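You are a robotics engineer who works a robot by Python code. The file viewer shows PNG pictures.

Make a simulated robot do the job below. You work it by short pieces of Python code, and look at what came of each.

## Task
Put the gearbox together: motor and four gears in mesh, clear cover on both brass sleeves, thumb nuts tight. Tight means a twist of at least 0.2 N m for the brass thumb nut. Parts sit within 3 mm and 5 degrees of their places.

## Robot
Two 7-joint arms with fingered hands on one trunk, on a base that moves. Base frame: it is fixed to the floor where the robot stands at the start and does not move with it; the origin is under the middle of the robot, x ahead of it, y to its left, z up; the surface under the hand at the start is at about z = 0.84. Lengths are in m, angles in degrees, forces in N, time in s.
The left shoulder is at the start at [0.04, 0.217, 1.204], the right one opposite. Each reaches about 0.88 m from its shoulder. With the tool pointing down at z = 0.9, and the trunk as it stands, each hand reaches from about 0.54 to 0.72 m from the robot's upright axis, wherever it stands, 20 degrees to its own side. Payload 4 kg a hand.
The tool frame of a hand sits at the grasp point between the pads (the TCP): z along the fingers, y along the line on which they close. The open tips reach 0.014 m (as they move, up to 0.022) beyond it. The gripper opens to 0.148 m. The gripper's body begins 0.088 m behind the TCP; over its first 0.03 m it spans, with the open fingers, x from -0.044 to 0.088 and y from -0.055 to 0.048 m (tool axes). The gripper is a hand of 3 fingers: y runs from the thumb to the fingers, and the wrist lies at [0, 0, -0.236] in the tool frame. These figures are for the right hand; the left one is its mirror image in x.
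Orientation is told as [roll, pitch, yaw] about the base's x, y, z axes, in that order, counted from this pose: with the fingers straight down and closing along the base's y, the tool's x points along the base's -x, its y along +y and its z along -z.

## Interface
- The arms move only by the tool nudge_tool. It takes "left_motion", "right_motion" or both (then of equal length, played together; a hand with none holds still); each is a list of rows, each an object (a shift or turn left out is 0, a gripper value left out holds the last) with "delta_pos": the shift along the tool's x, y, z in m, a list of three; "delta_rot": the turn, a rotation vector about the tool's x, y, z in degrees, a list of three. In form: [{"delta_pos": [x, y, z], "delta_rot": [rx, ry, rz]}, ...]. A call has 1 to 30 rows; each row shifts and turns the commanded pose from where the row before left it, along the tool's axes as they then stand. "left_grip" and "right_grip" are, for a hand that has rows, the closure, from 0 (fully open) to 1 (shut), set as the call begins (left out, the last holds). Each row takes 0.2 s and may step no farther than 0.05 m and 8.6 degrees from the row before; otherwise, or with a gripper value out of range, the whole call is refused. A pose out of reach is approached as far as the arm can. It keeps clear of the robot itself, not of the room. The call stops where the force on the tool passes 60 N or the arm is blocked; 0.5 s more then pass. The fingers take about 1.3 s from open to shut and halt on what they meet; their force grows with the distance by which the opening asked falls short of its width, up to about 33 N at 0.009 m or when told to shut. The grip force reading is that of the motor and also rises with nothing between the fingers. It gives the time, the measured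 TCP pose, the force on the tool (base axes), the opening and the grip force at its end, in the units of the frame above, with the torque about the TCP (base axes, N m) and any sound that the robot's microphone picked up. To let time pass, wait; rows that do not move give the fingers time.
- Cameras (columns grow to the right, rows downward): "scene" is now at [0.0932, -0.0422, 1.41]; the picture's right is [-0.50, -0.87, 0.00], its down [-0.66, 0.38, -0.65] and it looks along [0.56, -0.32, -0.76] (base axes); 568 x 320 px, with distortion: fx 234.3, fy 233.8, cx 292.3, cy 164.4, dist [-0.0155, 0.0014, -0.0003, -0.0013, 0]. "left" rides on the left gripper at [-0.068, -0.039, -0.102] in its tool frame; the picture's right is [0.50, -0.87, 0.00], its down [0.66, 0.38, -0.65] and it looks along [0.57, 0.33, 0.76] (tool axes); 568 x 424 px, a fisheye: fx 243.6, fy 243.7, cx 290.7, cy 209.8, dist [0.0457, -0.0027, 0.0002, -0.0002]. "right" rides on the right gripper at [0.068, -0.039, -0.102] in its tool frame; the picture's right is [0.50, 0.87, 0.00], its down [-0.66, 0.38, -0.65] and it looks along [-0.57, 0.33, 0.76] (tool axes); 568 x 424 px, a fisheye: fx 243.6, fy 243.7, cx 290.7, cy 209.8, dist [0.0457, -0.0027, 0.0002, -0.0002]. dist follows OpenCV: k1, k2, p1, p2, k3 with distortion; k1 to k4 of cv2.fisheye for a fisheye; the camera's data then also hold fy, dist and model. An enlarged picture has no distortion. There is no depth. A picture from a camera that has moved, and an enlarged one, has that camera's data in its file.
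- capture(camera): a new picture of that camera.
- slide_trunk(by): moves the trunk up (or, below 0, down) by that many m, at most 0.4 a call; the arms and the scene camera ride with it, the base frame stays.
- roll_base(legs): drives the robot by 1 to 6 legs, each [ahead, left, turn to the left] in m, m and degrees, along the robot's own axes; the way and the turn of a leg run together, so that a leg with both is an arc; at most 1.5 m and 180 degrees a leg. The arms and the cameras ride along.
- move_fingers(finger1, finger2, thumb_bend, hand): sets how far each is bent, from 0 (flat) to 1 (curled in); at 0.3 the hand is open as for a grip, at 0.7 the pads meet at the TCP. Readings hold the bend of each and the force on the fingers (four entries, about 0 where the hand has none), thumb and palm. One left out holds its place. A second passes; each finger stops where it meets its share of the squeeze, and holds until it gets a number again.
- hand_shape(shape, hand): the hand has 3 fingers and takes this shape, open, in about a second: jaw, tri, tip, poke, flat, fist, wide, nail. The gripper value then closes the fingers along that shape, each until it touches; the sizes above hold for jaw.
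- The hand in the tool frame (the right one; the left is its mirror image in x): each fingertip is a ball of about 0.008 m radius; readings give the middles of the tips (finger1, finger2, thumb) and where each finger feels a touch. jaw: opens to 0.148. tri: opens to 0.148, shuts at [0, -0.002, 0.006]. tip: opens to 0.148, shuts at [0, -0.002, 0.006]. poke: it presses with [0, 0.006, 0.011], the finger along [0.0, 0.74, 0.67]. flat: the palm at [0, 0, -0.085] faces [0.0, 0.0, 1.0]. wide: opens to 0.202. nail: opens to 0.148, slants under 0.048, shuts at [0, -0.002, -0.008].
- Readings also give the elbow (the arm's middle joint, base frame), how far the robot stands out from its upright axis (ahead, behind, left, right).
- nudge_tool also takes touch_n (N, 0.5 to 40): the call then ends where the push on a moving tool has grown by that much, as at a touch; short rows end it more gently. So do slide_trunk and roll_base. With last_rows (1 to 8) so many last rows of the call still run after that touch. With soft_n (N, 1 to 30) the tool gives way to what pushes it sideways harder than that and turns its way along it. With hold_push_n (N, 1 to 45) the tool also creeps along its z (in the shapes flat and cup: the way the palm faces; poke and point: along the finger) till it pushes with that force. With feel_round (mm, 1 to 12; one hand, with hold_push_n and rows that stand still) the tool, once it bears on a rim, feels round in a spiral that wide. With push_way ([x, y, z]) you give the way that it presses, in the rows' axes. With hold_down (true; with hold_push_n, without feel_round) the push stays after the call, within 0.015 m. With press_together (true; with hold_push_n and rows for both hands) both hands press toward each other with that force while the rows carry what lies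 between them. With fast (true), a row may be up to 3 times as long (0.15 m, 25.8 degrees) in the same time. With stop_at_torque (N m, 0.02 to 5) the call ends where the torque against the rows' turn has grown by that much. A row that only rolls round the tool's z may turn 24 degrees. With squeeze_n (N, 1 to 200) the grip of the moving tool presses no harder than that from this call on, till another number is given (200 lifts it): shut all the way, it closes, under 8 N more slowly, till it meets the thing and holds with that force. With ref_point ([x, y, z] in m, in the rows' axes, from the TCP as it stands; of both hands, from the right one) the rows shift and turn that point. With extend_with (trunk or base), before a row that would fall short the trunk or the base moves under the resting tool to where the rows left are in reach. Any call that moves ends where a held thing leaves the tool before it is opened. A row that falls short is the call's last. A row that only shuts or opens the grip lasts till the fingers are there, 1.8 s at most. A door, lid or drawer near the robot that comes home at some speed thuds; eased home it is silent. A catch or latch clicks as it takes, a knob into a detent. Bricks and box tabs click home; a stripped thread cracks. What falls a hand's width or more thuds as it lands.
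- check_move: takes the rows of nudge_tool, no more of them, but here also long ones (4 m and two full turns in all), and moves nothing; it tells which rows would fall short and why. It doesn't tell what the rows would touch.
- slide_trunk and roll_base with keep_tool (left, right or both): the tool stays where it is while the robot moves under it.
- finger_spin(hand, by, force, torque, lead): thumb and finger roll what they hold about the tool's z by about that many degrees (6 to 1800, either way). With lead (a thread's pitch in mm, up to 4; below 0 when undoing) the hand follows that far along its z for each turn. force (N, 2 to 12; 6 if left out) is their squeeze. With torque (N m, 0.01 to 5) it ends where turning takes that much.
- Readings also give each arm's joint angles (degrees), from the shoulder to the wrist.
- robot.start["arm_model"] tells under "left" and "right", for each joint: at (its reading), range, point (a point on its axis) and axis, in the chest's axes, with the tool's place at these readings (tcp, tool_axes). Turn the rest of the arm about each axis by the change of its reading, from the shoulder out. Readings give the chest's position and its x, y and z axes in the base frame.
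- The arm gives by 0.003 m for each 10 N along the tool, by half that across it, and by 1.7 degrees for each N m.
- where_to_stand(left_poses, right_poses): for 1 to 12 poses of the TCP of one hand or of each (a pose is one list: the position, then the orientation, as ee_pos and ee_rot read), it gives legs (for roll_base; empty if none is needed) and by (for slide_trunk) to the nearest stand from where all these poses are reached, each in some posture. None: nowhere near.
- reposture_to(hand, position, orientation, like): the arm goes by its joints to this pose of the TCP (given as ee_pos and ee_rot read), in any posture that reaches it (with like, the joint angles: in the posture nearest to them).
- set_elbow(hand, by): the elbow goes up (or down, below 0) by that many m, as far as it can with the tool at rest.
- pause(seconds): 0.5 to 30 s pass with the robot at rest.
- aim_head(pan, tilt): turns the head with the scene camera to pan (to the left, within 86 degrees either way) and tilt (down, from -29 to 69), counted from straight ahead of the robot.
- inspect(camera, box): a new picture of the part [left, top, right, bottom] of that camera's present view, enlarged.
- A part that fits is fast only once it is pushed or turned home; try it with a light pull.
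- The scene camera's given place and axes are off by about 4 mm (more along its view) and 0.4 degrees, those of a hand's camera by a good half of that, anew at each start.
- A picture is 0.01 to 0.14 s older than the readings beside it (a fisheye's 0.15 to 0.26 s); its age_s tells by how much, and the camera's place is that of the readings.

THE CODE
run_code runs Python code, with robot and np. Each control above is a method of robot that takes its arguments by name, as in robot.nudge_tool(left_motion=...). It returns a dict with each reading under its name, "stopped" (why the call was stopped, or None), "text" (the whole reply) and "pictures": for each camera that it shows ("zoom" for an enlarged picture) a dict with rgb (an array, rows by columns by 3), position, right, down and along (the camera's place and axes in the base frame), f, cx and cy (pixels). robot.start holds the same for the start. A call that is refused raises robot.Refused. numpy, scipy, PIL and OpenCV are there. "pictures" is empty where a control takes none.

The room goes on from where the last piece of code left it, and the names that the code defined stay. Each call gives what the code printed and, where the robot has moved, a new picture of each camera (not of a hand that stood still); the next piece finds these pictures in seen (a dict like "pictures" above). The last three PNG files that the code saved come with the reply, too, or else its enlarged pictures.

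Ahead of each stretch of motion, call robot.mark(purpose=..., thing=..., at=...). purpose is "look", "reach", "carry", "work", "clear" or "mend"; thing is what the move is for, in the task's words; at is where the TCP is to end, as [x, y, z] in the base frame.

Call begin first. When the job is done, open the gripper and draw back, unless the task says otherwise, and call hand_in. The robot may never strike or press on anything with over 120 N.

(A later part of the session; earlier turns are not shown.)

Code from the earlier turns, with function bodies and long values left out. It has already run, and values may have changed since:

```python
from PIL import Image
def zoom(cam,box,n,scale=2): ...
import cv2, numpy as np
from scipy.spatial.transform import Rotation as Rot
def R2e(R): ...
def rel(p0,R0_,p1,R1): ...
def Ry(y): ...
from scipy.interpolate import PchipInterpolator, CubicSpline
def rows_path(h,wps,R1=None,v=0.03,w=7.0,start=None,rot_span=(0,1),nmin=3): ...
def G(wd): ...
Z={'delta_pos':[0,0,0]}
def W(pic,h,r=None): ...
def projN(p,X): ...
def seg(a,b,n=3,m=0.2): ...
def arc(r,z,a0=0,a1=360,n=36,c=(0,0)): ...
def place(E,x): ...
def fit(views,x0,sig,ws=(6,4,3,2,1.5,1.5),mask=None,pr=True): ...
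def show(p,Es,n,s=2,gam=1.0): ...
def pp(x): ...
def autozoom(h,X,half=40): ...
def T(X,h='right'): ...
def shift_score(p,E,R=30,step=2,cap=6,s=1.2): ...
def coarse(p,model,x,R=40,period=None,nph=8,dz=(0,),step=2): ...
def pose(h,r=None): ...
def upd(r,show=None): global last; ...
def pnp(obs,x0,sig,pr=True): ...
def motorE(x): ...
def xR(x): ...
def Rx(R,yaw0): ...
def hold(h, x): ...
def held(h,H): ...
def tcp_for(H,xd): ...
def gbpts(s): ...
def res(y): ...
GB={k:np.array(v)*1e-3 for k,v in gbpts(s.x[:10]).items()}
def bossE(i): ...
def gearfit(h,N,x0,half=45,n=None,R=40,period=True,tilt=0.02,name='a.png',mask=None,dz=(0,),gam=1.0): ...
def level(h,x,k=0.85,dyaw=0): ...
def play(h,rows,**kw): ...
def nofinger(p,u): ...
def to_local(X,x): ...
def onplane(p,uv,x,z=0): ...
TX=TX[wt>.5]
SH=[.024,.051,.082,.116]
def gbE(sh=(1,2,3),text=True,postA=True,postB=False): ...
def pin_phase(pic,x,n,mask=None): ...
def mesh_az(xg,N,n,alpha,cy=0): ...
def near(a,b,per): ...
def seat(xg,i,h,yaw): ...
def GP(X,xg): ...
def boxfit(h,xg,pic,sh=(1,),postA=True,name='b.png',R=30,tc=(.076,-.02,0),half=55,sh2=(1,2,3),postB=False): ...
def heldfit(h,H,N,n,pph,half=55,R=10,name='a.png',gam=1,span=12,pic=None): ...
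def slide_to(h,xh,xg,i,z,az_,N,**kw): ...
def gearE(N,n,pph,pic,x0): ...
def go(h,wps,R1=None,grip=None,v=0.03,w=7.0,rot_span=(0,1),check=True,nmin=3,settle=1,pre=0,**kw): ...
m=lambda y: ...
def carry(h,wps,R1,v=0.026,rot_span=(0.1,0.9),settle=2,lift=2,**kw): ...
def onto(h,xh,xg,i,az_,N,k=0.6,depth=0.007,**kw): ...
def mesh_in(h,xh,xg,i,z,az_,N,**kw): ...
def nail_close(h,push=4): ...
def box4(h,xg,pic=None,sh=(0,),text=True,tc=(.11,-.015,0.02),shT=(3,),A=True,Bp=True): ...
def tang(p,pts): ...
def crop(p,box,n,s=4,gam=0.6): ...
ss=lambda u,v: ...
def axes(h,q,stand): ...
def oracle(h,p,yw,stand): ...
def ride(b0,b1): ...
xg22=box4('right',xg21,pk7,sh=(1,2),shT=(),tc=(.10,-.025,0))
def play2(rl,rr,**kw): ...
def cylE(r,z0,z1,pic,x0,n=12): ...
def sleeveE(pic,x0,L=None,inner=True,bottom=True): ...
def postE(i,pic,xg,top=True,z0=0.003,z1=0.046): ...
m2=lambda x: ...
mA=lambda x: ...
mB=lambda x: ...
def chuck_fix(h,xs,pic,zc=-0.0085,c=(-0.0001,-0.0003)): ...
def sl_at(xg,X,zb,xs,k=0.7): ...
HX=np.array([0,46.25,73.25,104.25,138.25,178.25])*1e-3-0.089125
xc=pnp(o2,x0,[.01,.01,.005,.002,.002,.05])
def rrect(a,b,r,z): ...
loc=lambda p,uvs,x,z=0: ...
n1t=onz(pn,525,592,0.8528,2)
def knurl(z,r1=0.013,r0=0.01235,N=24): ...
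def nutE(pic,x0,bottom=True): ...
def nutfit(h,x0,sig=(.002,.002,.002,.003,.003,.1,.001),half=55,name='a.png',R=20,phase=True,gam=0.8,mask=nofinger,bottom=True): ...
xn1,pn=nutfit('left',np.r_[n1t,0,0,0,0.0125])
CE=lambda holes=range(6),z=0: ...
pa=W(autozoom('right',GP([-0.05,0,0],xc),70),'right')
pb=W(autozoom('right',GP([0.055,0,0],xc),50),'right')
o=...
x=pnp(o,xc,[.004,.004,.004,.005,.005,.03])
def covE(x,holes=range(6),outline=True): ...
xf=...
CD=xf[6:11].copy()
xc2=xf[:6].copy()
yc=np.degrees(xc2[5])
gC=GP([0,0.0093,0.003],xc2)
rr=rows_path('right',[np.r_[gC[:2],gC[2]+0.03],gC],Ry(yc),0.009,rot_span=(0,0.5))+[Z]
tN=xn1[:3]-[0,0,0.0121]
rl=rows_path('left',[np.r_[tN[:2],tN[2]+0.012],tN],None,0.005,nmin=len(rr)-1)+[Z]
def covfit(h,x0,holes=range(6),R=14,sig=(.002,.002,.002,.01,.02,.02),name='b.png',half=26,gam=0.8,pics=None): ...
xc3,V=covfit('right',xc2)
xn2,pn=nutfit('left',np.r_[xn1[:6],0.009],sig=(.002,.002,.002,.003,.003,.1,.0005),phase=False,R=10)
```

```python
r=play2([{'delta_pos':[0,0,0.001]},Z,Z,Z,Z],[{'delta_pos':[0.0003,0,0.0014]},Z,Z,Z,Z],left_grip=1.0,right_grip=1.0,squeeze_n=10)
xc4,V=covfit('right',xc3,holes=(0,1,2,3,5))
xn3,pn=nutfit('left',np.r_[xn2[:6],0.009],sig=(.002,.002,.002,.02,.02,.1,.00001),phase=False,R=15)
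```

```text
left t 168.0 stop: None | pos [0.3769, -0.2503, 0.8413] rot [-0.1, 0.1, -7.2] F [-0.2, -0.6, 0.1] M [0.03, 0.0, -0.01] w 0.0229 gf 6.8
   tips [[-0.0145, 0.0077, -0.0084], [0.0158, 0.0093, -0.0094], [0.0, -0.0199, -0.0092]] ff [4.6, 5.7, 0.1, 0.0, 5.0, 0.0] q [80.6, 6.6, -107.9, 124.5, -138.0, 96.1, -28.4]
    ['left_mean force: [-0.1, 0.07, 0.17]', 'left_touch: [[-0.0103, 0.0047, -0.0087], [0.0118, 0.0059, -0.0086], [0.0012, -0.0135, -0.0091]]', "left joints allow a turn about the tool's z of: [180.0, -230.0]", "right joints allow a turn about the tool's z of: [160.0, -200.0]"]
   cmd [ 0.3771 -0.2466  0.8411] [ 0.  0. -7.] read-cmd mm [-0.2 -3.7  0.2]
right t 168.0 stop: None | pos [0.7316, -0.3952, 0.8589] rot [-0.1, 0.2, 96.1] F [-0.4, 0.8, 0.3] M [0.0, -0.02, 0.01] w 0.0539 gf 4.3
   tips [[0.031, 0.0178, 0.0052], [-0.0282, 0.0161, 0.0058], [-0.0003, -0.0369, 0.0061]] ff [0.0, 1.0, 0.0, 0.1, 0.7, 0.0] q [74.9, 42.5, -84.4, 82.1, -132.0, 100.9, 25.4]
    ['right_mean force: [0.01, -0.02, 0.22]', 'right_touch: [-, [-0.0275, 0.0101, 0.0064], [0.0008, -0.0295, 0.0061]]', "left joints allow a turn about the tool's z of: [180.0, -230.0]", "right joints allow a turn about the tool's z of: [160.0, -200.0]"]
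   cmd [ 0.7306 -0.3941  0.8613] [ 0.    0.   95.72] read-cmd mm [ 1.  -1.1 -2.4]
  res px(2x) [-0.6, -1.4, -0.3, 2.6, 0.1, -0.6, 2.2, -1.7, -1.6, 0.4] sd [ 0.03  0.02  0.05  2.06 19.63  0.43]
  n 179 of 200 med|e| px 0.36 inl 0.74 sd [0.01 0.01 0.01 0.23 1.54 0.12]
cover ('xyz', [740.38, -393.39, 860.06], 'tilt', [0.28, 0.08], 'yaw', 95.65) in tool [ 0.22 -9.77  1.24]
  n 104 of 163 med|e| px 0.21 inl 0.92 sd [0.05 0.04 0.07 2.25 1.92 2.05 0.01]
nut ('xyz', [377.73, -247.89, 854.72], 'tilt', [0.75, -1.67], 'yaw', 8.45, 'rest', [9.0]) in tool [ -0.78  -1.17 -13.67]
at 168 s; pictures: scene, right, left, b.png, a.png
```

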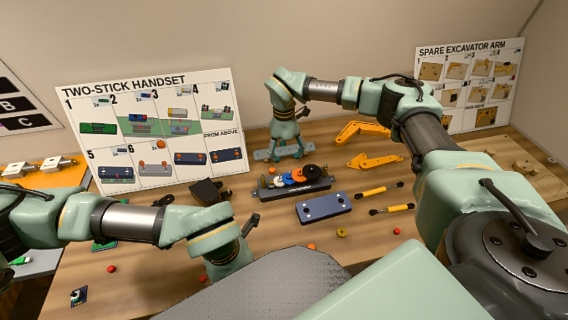

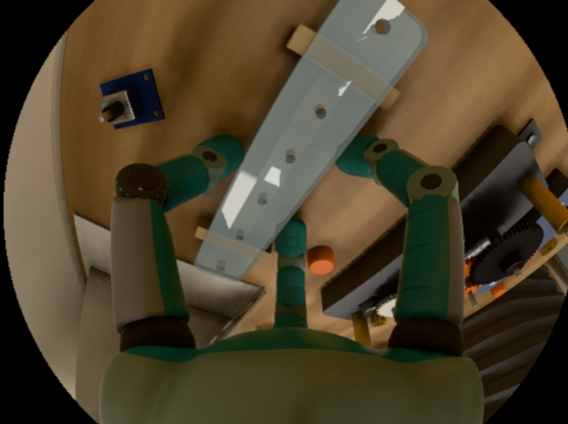

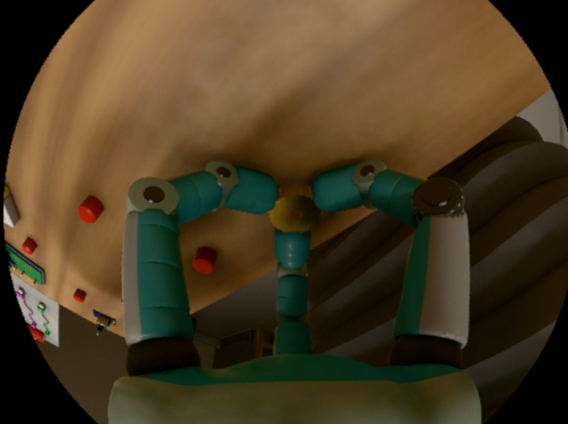

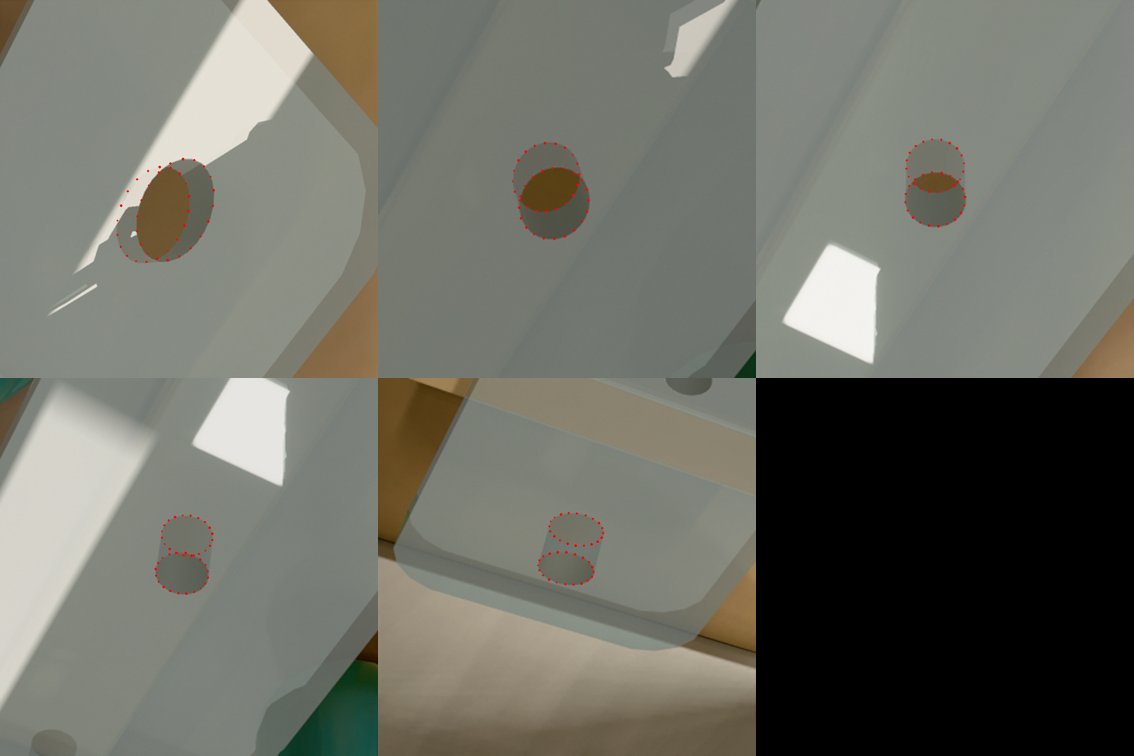

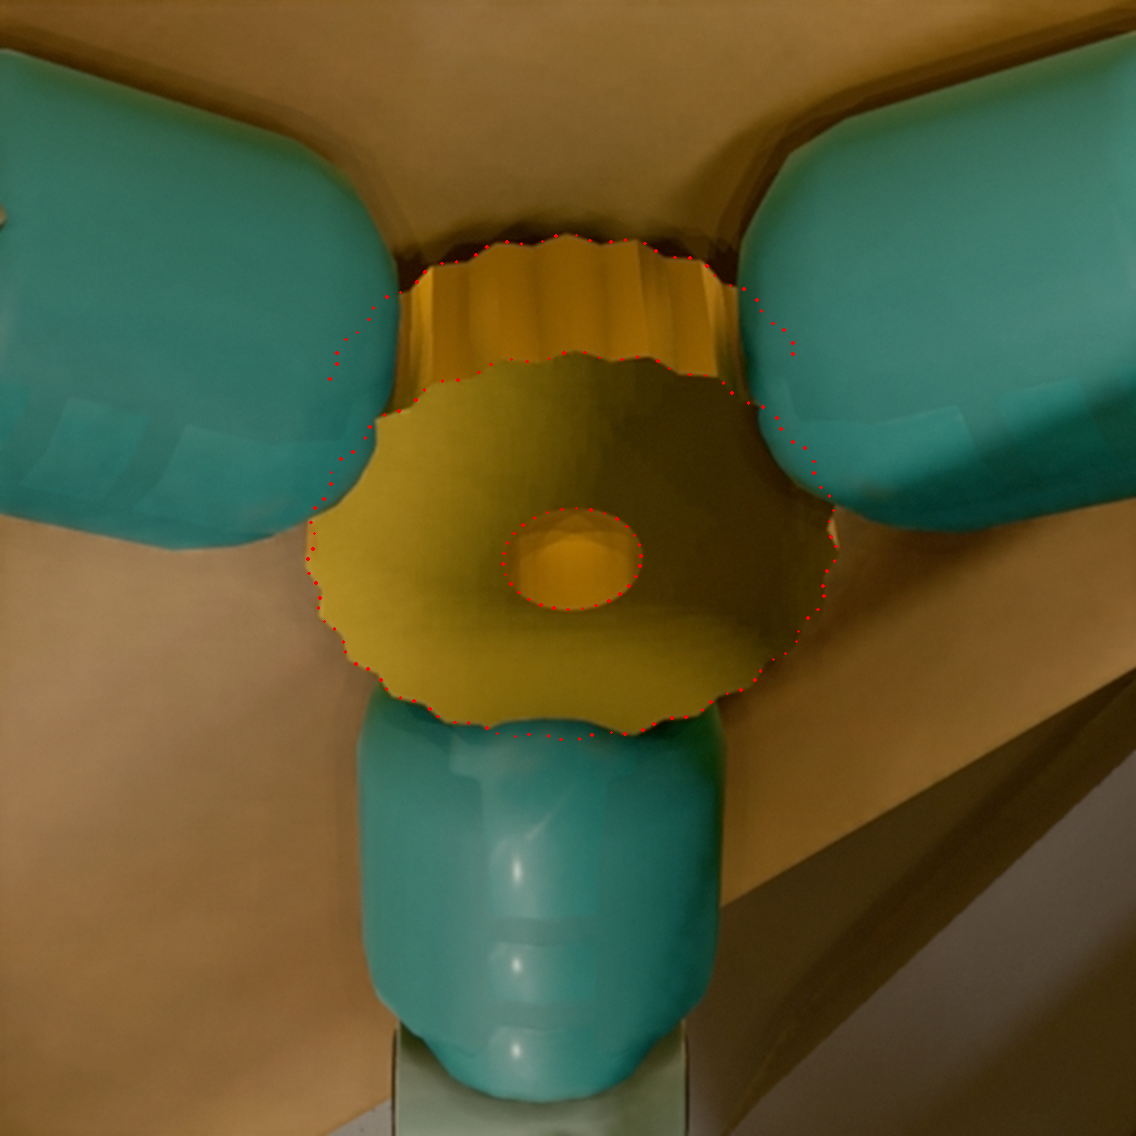

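```python
r=upd(robot.pause(seconds=0.5),'right'); print(r['left_finger forces'],r['left_finger_force'],r['left_width']); print({k:v for k,v in r.items() if k.startswith('right') and ('bend' in k or 'grip' in k)})
pz=zoom('right',[170,110,400,300],'a.png')
```

```text
right t 168.5 stop: None | pos [0.7318, -0.3954, 0.8586] rot [-0.1, 0.2, 96.0] F [-0.2, -0.4, 0.8] M [0.01, -0.01, -0.03] w 0.0499 gf 10.1
   tips [[0.0224, 0.0156, 0.0034], [-0.0228, 0.0152, 0.0041], [0.0001, -0.0347, 0.0066]] ff [4.4, 5.3, 0.0, 0.0, 9.9, 0.0] q [74.9, 42.5, -84.4, 82.1, -132.0, 100.9, 25.4]
    ['right_mean force: [-0.03, 0.01, 0.2]', 'right_touch: [[0.0223, 0.0093, 0.0039], [-0.0236, 0.0097, 0.0043], [0.0003, -0.0296, 0.0066]]']
[4.6, 5.8, 0.0, 0.0, 5.0, 0.0] 6.7 0.0229
{'right_bend': [0.6, 0.6, 0.55]}
at 169 s; pictures: scene, right, a.png
```

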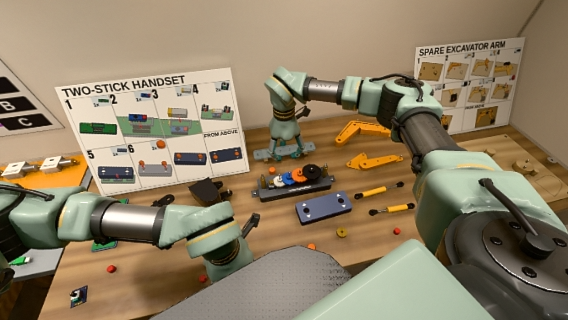

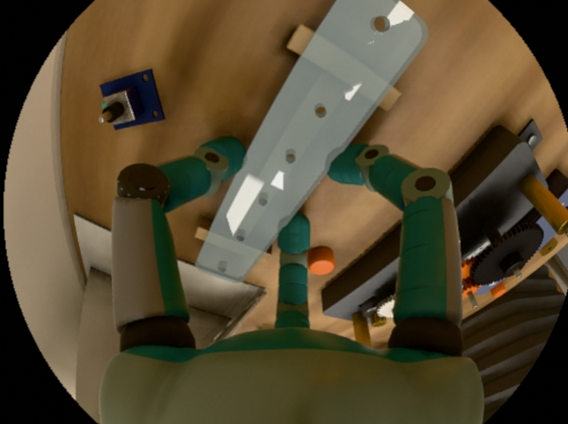

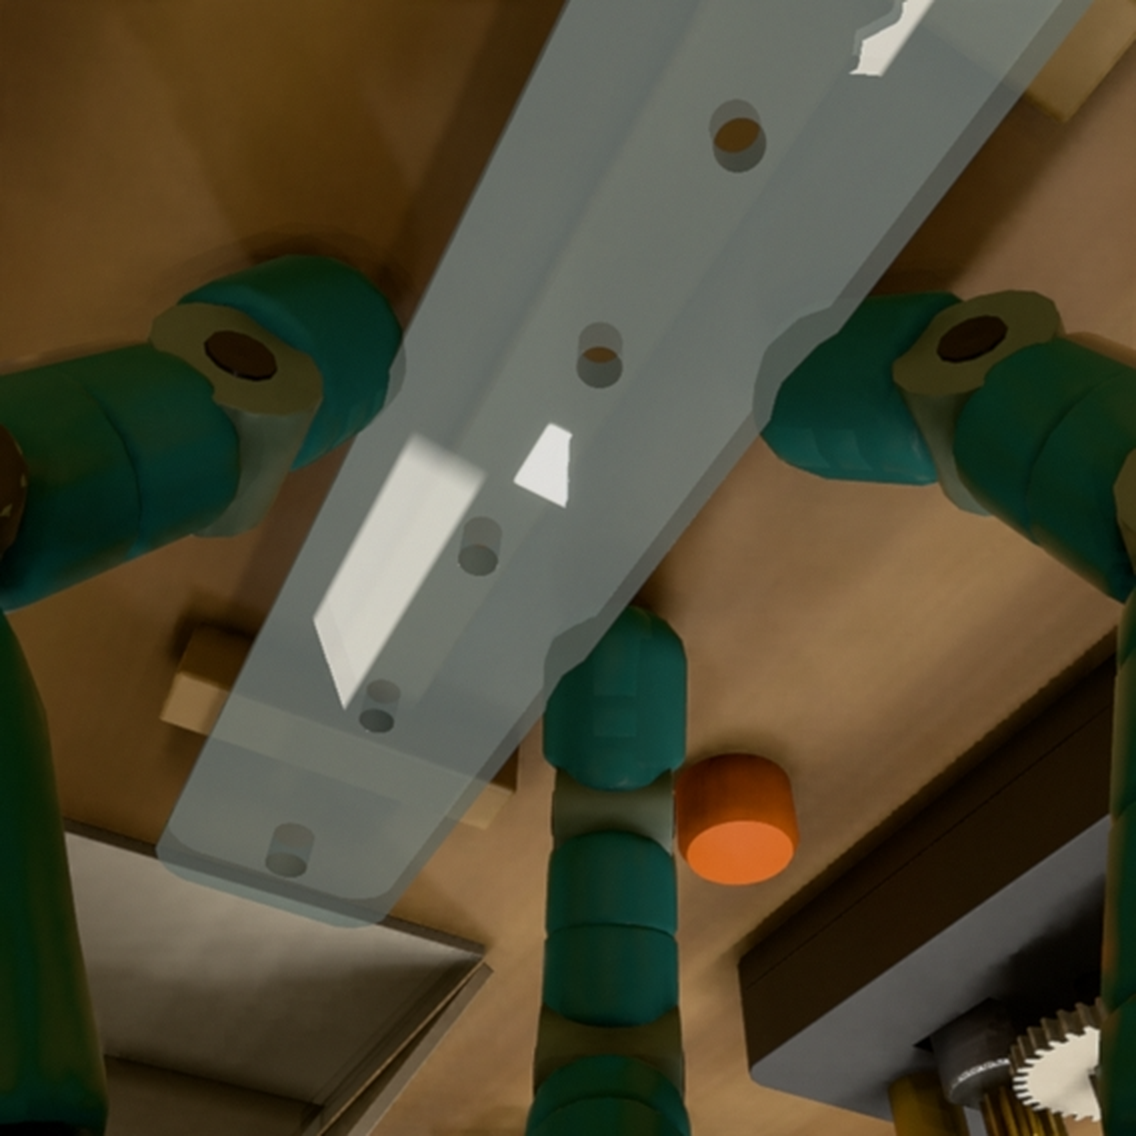

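```python
def covfit(h,x0,holes=range(6),R=14,sig=(.002,.002,.002,.01,.06,.02),name='b.png',half=26,gam=0.8,rough=True):
    V=[]; x=np.array(x0,float)
    for i in holes:
        pic=W(autozoom(h,GP([HX[i],0,0],x),half),h); V.append((pic,(lambda i: lambda x: covE(x,(i,),False))(i)))
    if rough:
        obs=[]
        for (pic,m),i in zip(V,holes):
            E=m(x); sc,D=shift_score(pic,E,R*4,2); u=projN(pic,GP([HX[i],0,0],x)[None])[0]+D; obs.append((pic,(u+.5)*2-.5,[HX[i],0,0]))
        x=pnp(obs,x,[.002,.002,.002,.01,.001,.02])
    x=fit(V,x,sig,ws=(8,6,4,3,2),mask=nofinger,pr=False)
    # the long edges give the roll
    po=W(autozoom(h,GP([-0.03,0,0],x),100),h); hw=CD[0]
    EO=np.vstack([seg([-0.092,s*hw,0],[0.092,s*hw,0],60,0.0) for s in (1,-1)]); mo=lambda x: place(EO,x)
    x=fit(V+[(po,mo)],x,sig,ws=(4,3,2,1.5),mask=nofinger); print('cover',pp(x)[:6],'in tool',T(x[:3],h))
    im=Image.new('RGB',(378*3,378*((len(V)+2)//3)))
    for k,(pic,m) in enumerate(V):
        show(pic,m(x),'t.png',1,gam); im.paste(Image.open('t.png').resize((378,378)),(378*(k%3),378*(k//3)))
    import os; os.remove('t.png'); im.save(name); show(po,covE(x),'c.png',2,gam); return x,V
xc5,V=covfit('right',xc4)
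```

```text
res px(2x) [0.6, 0.1, -0.4, 0.6, -0.5, -0.1, 0.8, -1.8, -1.3, 0.6, 1.0, 0.6] sd [0.02 0.02 0.05 0.74 1.   0.39]
  n 281 of 360 med|e| px 0.35 inl 0.78 sd [0.01 0.01 0.02 0.26 1.52 0.11]
cover ('xyz', [740.57, -393.99, 860.79], 'tilt', [0.17, 1.23], 'yaw', 96.27) in tool [ 0.83 -9.9   0.51]
at 169 s; pictures: b.png, c.png
```

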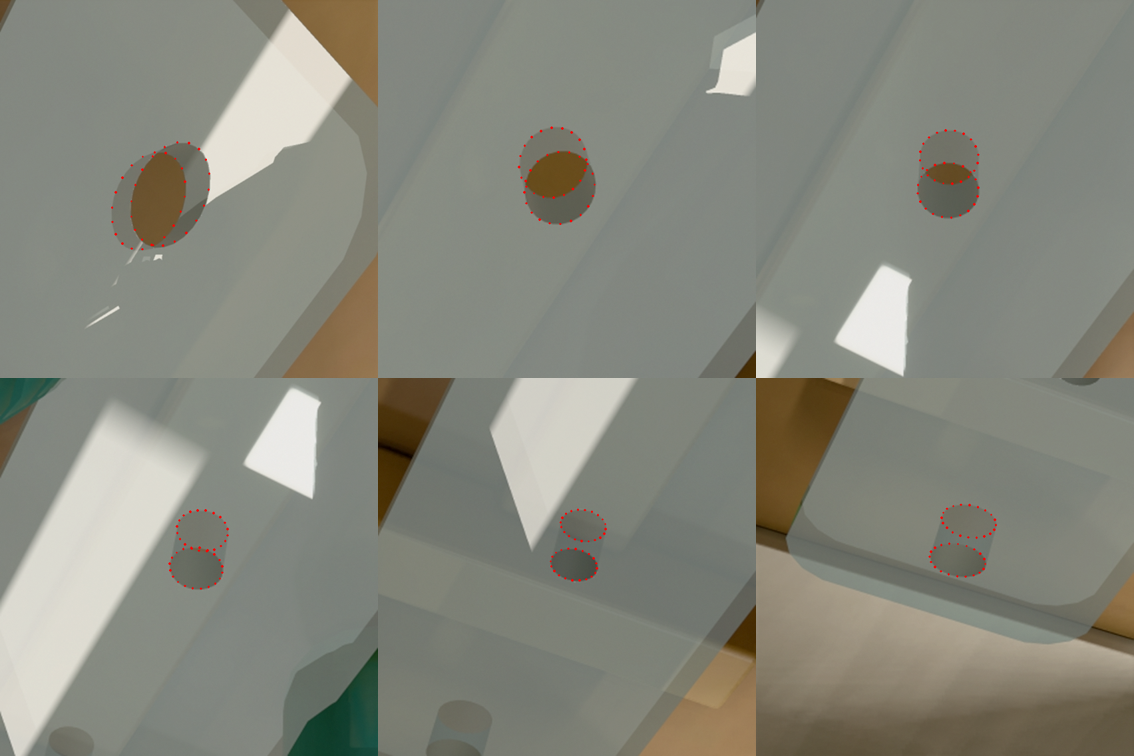

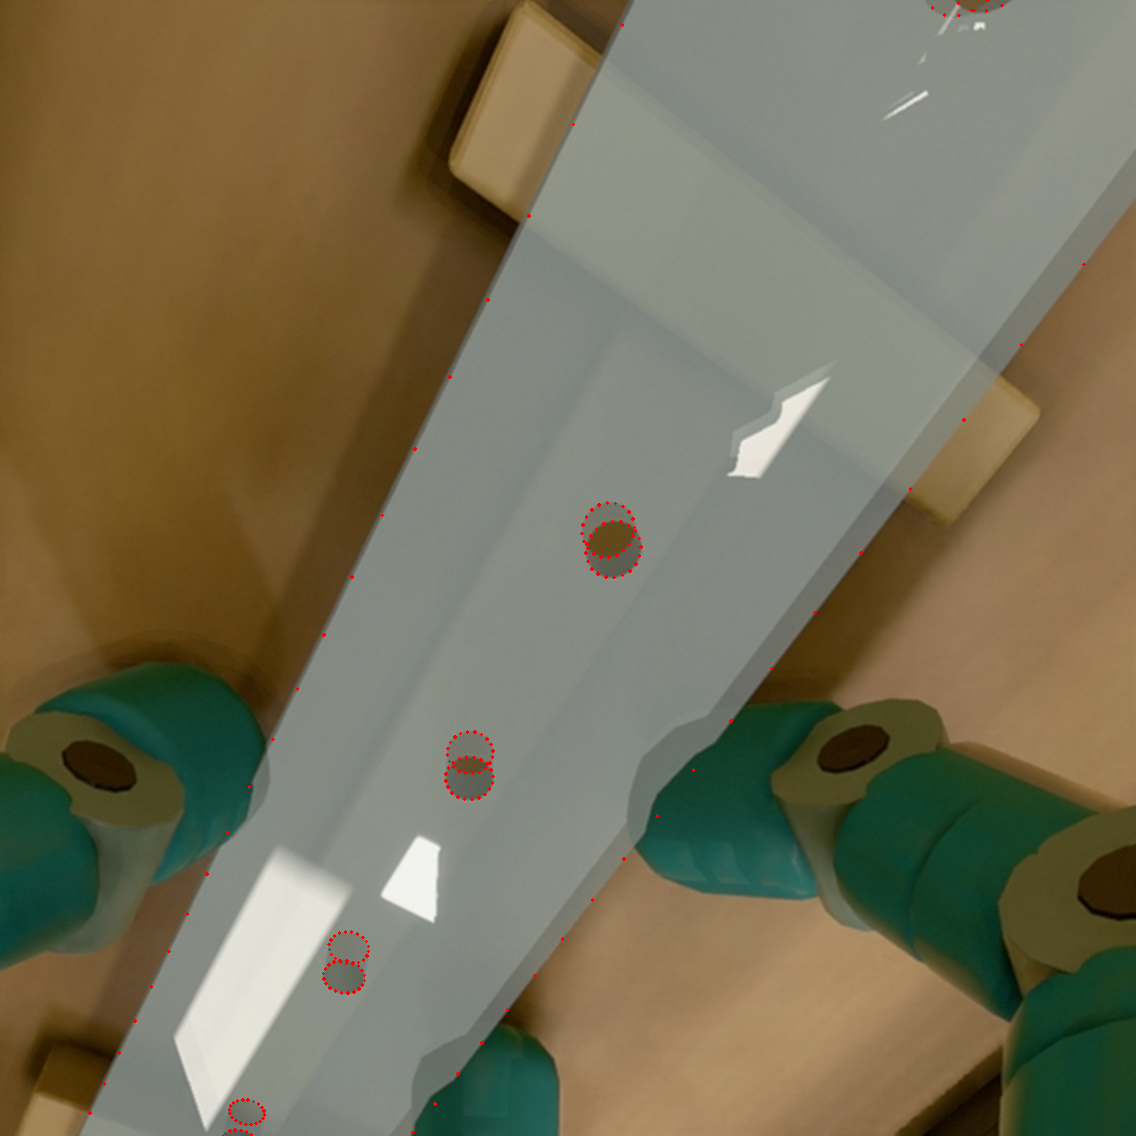

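```python
Hc=hold('right',xc5); XC=(GB['At'][0]+0.156)/2
def cov_at(xg,zb,dX=0,dY=0): return np.r_[GP([XC+dX,dY,zb+0.006],xg),xg[3],xg[4],xg[5]+2*np.pi]
pt,Rt=tcp_for(Hc,cov_at(xg22,0.0594+0.009)); print(pt,R2e(Rt))
p,R=pose('right')
tot=(np.degrees(xg22[5])+360)-np.degrees(xc5[5]); print(tot)
Wp=np.array([p,p+[0,0,0.02],[0.727,-0.402,0.925],[0.70,-0.425,0.957],[0.645,-0.43,0.958],pt+[0.004,-0.004,0.008],pt])
ts=np.array([0,3,6,10,19,26,29.]); sp=PchipInterpolator(ts,Wp); N=29
w=np.zeros(N); w[5:29]=np.r_[0.35,0.75,np.ones(20),0.75,0.35]; ang=np.r_[0,np.cumsum(w)]/w.sum()*tot
Rf=Rot.from_euler('z',tot,degrees=True).as_matrix()@R; cor=Rot.from_matrix(Rf.T@Rt).as_rotvec()
Rs=[Rot.from_euler('z',a,degrees=True).as_matrix()@R@Rot.from_rotvec(cor*a/tot).as_matrix() for a in ang]; Ps=sp(np.arange(N+1))
rowsC=[rel(Ps[i],Rs[i],Ps[i+1],Rs[i+1]) for i in range(N)]+[Z]
print('max step',max(np.linalg.norm(r_['delta_pos']) for r_ in rowsC[:-1]),max(np.linalg.norm(r_['delta_rot']) for r_ in rowsC[:-1]))
nv=np.array([0.994,0.109]); tv=np.array([-0.109,0.994])
for i in range(0,N+1,2):
    x=np.r_[Ps[i]+Rs[i]@Hc[0],Rx(Rs[i]@Hc[1],Hc[2]+np.radians(ang[i]))]
    E=place(rrect(0.102,0.02,0.006,-0.006),x)[:,:3]; cam=Ps[i]+Rs[i]@np.array([0.085,-0.049,-0.11])
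    dc=lambda Q: np.hypot(np.maximum(0.64-Q[:,:2]@nv,0),np.maximum(-0.352-Q[:,:2]@tv,0)).min()
    print(i,round(ang[i]),'zmin',round(E[:,2].min(),3),'card',round(dc(E),3),'cam-card',round(dc(cam[None])-0.02,3),'wall',round(0.842-max((E[:,:2]@nv).max(),cam[:2]@nv+0.02),3),'nmin',round((E[:,:2]@nv).min(),3))
print(robot.check_move(right_motion=rowsC)['text'])
```

```text
[ 0.6159 -0.4081  0.9397] [ -1.3524   0.4886 -84.2641]
180.02426860198042
max step 0.016998979900746232 8.109537648973149
0 0 zmin 0.854 card 0.018 cam-card 0.185 wall 0.091 nmin 0.673
2 0 zmin 0.865 card 0.018 cam-card 0.185 wall 0.091 nmin 0.673
4 0 zmin 0.887 card 0.02 cam-card 0.186 wall 0.091 nmin 0.672
6 3 zmin 0.918 card 0.025 cam-card 0.19 wall 0.091 nmin 0.664
8 17 zmin 0.939 card 0.034 cam-card 0.186 wall 0.085 nmin 0.628
10 33 zmin 0.95 card 0.053 cam-card 0.172 wall 0.086 nmin 0.588
12 49 zmin 0.95 card 0.085 cam-card 0.147 wall 0.09 nmin 0.555
14 66 zmin 0.951 card 0.112 cam-card 0.119 wall 0.102 nmin 0.528
16 82 zmin 0.951 card 0.12 cam-card 0.092 wall 0.121 nmin 0.509
18 98 zmin 0.951 card 0.103 cam-card 0.068 wall 0.14 nmin 0.496
20 114 zmin 0.951 card 0.077 cam-card 0.047 wall 0.156 nmin 0.487
22 131 zmin 0.949 card 0.051 cam-card 0.034 wall 0.178 nmin 0.488
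24 147 zmin 0.945 card 0.042 cam-card 0.046 wall 0.204 nmin 0.498
26 163 zmin 0.941 card 0.044 cam-card 0.073 wall 0.233 nmin 0.515
28 177 zmin 0.936 card 0.062 cam-card 0.098 wall 0.259 nmin 0.534
every row is in reach
right fingertips at the last pose, as now bent (base frame): [[0.63, -0.387, 0.933], [0.634, -0.431, 0.933], [0.581, -0.414, 0.932]]
at 169 s; pictures: scene
```

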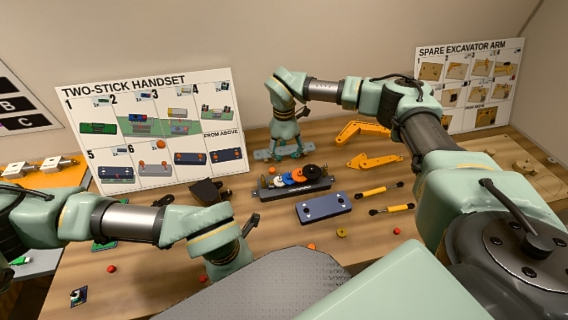

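```python
robot.mark(purpose='carry',thing='clear cover',at=(pt-[0,0,0.025]).tolist())
r=play('right',rowsC)
Hc=(Hc[0],Hc[1],Hc[2]+np.radians(tot))
x0=held('right',Hc); print(pp(x0))
xc6,V=covfit('right',x0,half=30)
```

```text
right t 174.8 stop: None | pos [0.6171, -0.4106, 0.9367] rot [-1.0, 0.5, -83.9] F [-0.7, 0.0, -0.9] M [0.0, -0.01, 0.0] w 0.0487 gf 10.1
   tips [[0.0201, 0.0147, 0.0026], [-0.0196, 0.0147, 0.0043], [0.0001, -0.0347, 0.0066]] ff [4.5, 5.0, 0.0, 0.1, 9.6, 0.0] q [97.8, 51.7, -106.5, 113.7, -116.8, 93.5, -130.0]
    ['right_touch: [[0.0197, 0.0087, 0.0044], [-0.02, 0.0096, 0.0042], [-0.0001, -0.0304, 0.0059]]', "right joints allow a turn about the tool's z of: [330.0, -40.0]"]
   cmd [ 0.6159 -0.4081  0.9397] [ -1.35   0.49 -84.26] read-cmd mm [ 1.2 -2.5 -3. ]
('xyz', [605.99, -408.24, 939.43], 'tilt', [0.18, 0.17], 'yaw', 276.29, 'rest', [])
  res px(2x) [1.0, -0.4, -2.1, 1.8, 0.2, -1.3, 1.7, -0.7, 0.8, -0.2, -1.3, 0.9] sd [0.02 0.02 0.05 0.78 1.   0.4 ]
  n 282 of 360 med|e| px 0.27 inl 0.83 sd [0.01 0.01 0.01 0.24 1.54 0.1 ]
cover ('xyz', [605.01, -408.45, 939.76], 'tilt', [0.68, -1.32], 'yaw', 275.75) in tool [  0.72 -10.91   0.2 ]
at 175 s; pictures: scene, right, b.png, c.png
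```

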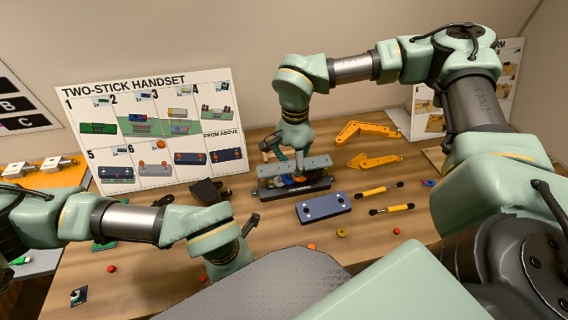

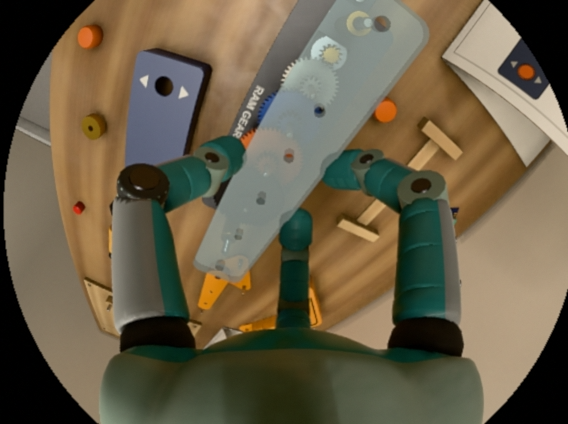

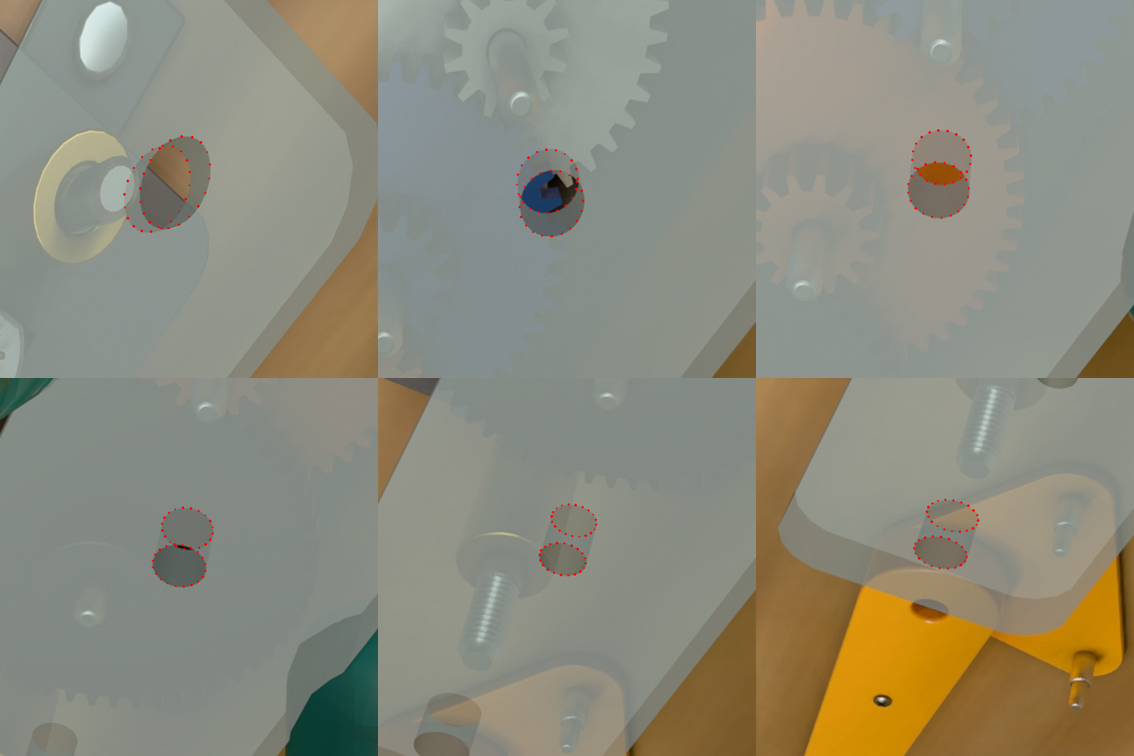

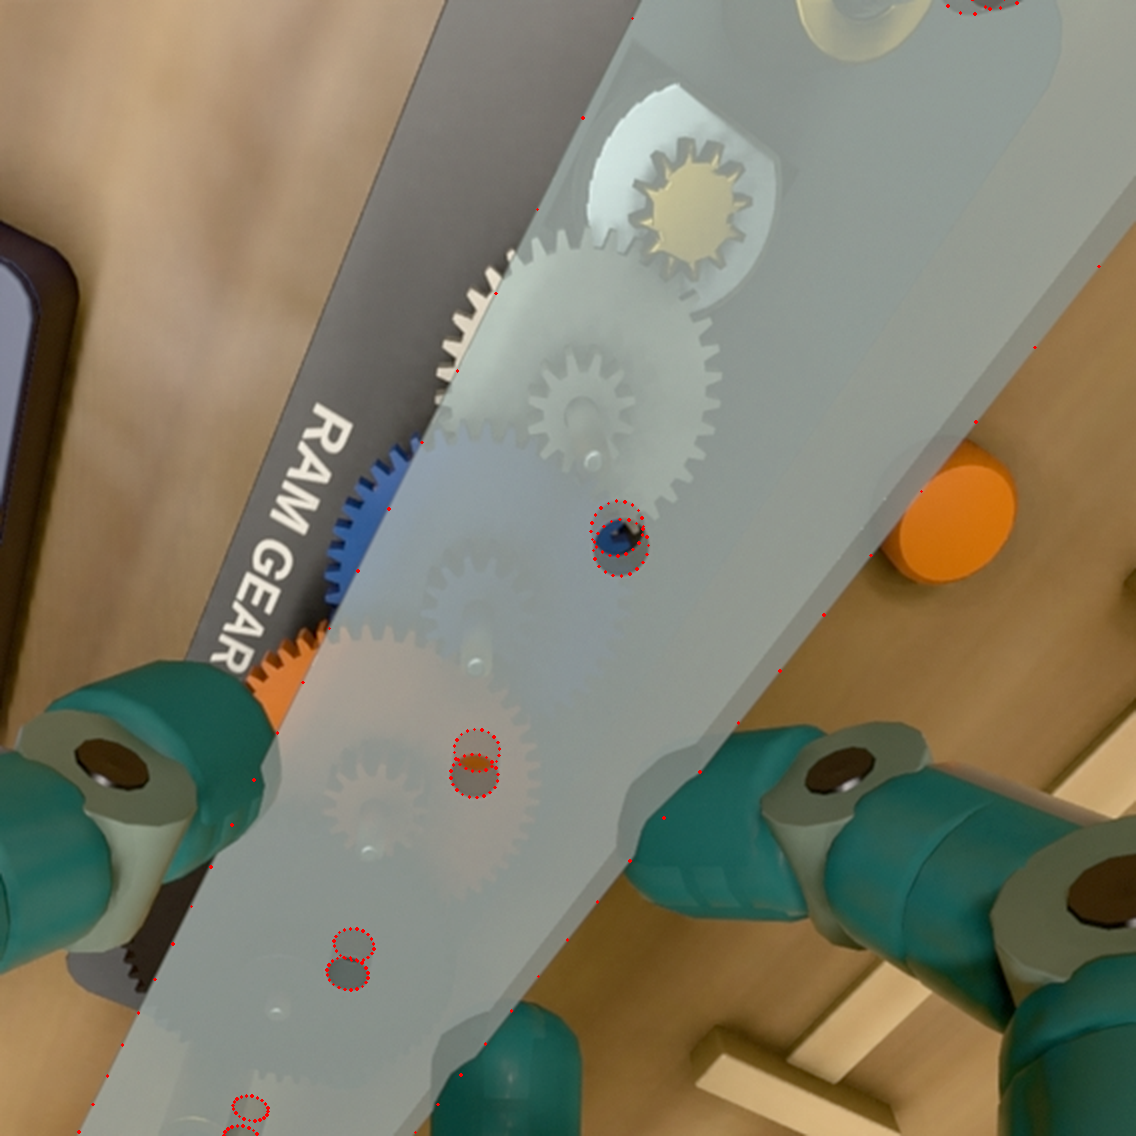

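```python
k=1136/378
PX=[GB['At'][0]]+SH+[0.156]; PZ=[0.0594]+[0.0472]*4+[0.0594]
o=[(V[j][0],(u*k,v*k),[PX[i],0,PZ[i]]) for j,i,(u,v) in [(0,0,(117,188)),(1,1,(142,103)),(2,2,(185,50)),(2,3,(47,290)),(3,3,(208,33)),(3,4,(88,237)),(4,4,(230,22)),(5,5,(218,92))]]
x=pnp(o,xg22,[.004,.004,.004,.005,.005,.02]); print(pp(x))
def boxthru(h,xg,idx=range(6),name='a.png',text=True,ws=(8,6,4,3,2)):
    Vb=[]
    for i in idx:
        E=arc(0.002 if i in (0,5) else 0.00095,PZ[i],n=24,c=(PX[i],0))
        Vb.append((W(autozoom(h,GP([PX[i],0,PZ[i]],xg),24),h),(lambda E: lambda x: place(E,x))(E)))
    if text:
        E=TX[TX[:,0]<0.075]; Vb.append((W(autozoom(h,GP([0.06,-0.028,0],xg),40),h),lambda x: place(E,x)))
    x=fit(Vb,xg,[.002,.002,.002,.004,.004,.01],ws=ws,mask=nofinger); print('box',pp(x)[:6])
    im=Image.new('RGB',(284*4,284*2))
    for j,(pic,m) in enumerate(Vb):
        show(pic,m(x),'t.png',1); im.paste(Image.open('t.png').crop((142,142,426,426)),(284*(j%4),284*(j//4)))
    import os; os.remove('t.png'); im.save(name); return x
xg24=boxthru('right',x)
def offs(xc_,xg):
    for i in (0,5): print('hole',i,np.round((to_local(GP([HX[i],0,-0.006],xc_),xg)-[PX[i],0,0])*1000,2))
    print('roll',round(float(np.degrees(np.arcsin((xR(xg).T@xR(xc_))[2,1]))),2))
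offs(xc6,xg24)
pq=W(autozoom('scene',GP([.067,0,.05],xg22),30),'scene'); show(pq,[],'b.png',gam=0.8)
```

```text
res px(2x) [-0.0, -1.3, 0.9, 3.3, -0.5, -0.4, 1.8, -3.9, -2.1, -2.1, 0.6, 7.6, -1.7, -1.0, 1.1, -2.6] sd [0.17 0.07 0.14 1.24 3.18 0.44]
('xyz', [596.76, -342.14, 864.32], 'tilt', [-0.35, 0.24], 'yaw', -83.38, 'rest', [])
  n 144 of 232 med|e| px 0.32 inl 0.78 sd [0.03 0.02 0.07 0.55 0.56 0.4 ]
box ('xyz', [596.62, -341.97, 865.35], 'tilt', [0.11, 0.33], 'yaw', -83.26)
hole 0 [-0.08  1.83 69.21]
hole 5 [-0.11 -1.24 67.94]
roll 1.7
at 175 s; pictures: a.png, b.png
```

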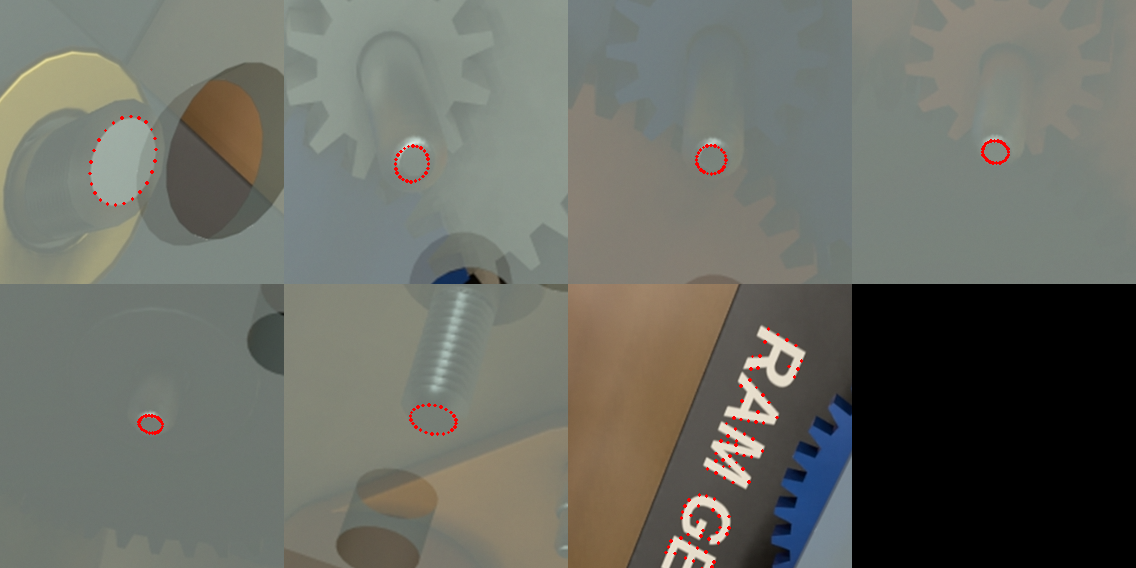

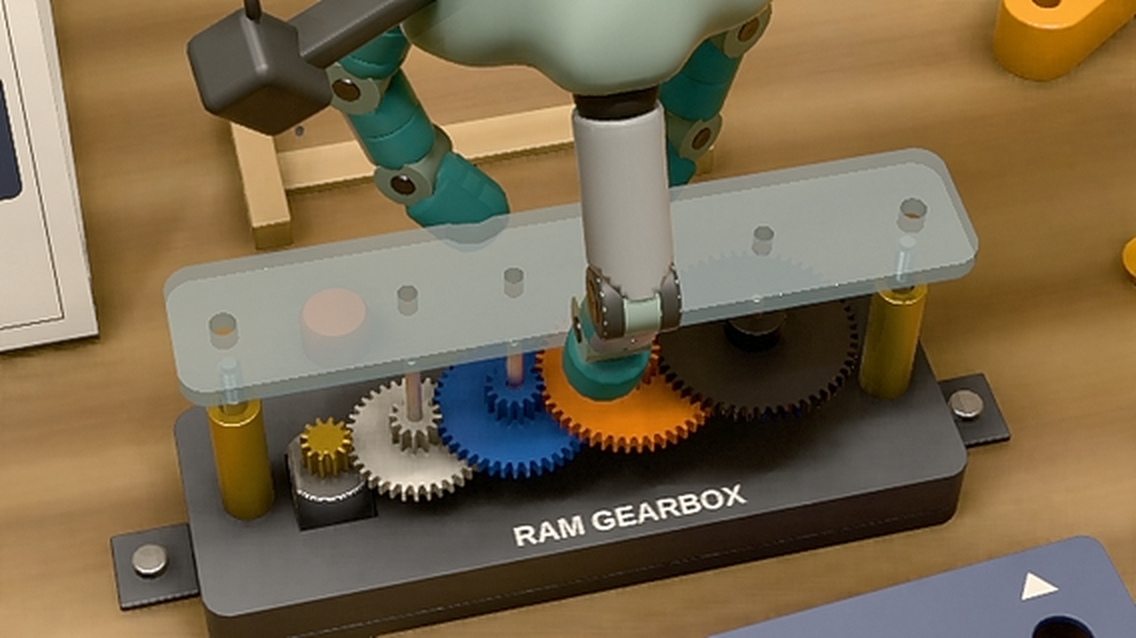

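```python
Hc=hold('right',xc6)
pt,Rt=tcp_for(Hc,cov_at(xg24,0.0594+0.002)); print((pt-pose('right')[0])*1000,R2e(Rt))
r=go('right',[pt],Rt,v=0.003,settle=2)
xc7,V=covfit('right',held('right',Hc),half=30)
xg25=boxthru('right',xg24,ws=(14,10,8,6,4,3,2)); offs(xc7,xg25)
```

```text
[-0.1636  0.1323 -7.4935] [ -3.0505   0.0859 -83.2725]
right t 176.2 stop: None | pos [0.6162, -0.4093, 0.93] rot [-3.1, 0.2, -83.1] F [-1.0, 1.0, -1.0] M [-0.02, -0.01, 0.01] w 0.0487 gf 9.7
   tips [[0.0201, 0.0147, 0.0026], [-0.0196, 0.0147, 0.0043], [0.0001, -0.0347, 0.0066]] ff [4.5, 5.0, 0.0, 0.0, 9.6, 0.0] q [96.9, 51.0, -106.9, 111.8, -115.3, 93.5, -132.3]
    ['right_mean force: [-0.17, 0.09, -0.35]', 'right_touch: [[0.0192, 0.0089, 0.0039], [-0.0198, 0.0083, 0.0039], [-0.0005, -0.0306, 0.0063]]', "right joints allow a turn about the tool's z of: [340.0, -40.0]"]
   cmd [ 0.6158 -0.4079  0.9322] [ -3.05   0.09 -83.27] read-cmd mm [ 0.4 -1.4 -2.2]
  res px(2x) [-0.4, -0.9, 0.2, 2.4, 0.2, -1.3, 0.1, -0.7, -0.1, -0.1, -0.3, 0.6] sd [0.02 0.02 0.05 0.79 1.   0.4 ]
  n 286 of 360 med|e| px 0.31 inl 0.81 sd [0.01 0.01 0.01 0.26 1.51 0.1 ]
cover ('xyz', [604.85, -408.52, 932.57], 'tilt', [0.11, 0.35], 'yaw', 276.72) in tool [  0.71 -10.91   0.21]
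  n 112 of 232 med|e| px 0.37 inl 0.68 sd [0.04 0.02 0.08 0.61 0.64 0.52]
box ('xyz', [597.49, -340.85, 868.54], 'tilt', [1.21, -0.91], 'yaw', -83.41)
hole 0 [ 0.07  0.36 57.85]
hole 5 [ 0.04  0.8  60.79]
roll -1.38
at 176 s; pictures: scene, right, b.png, c.png, a.png
```

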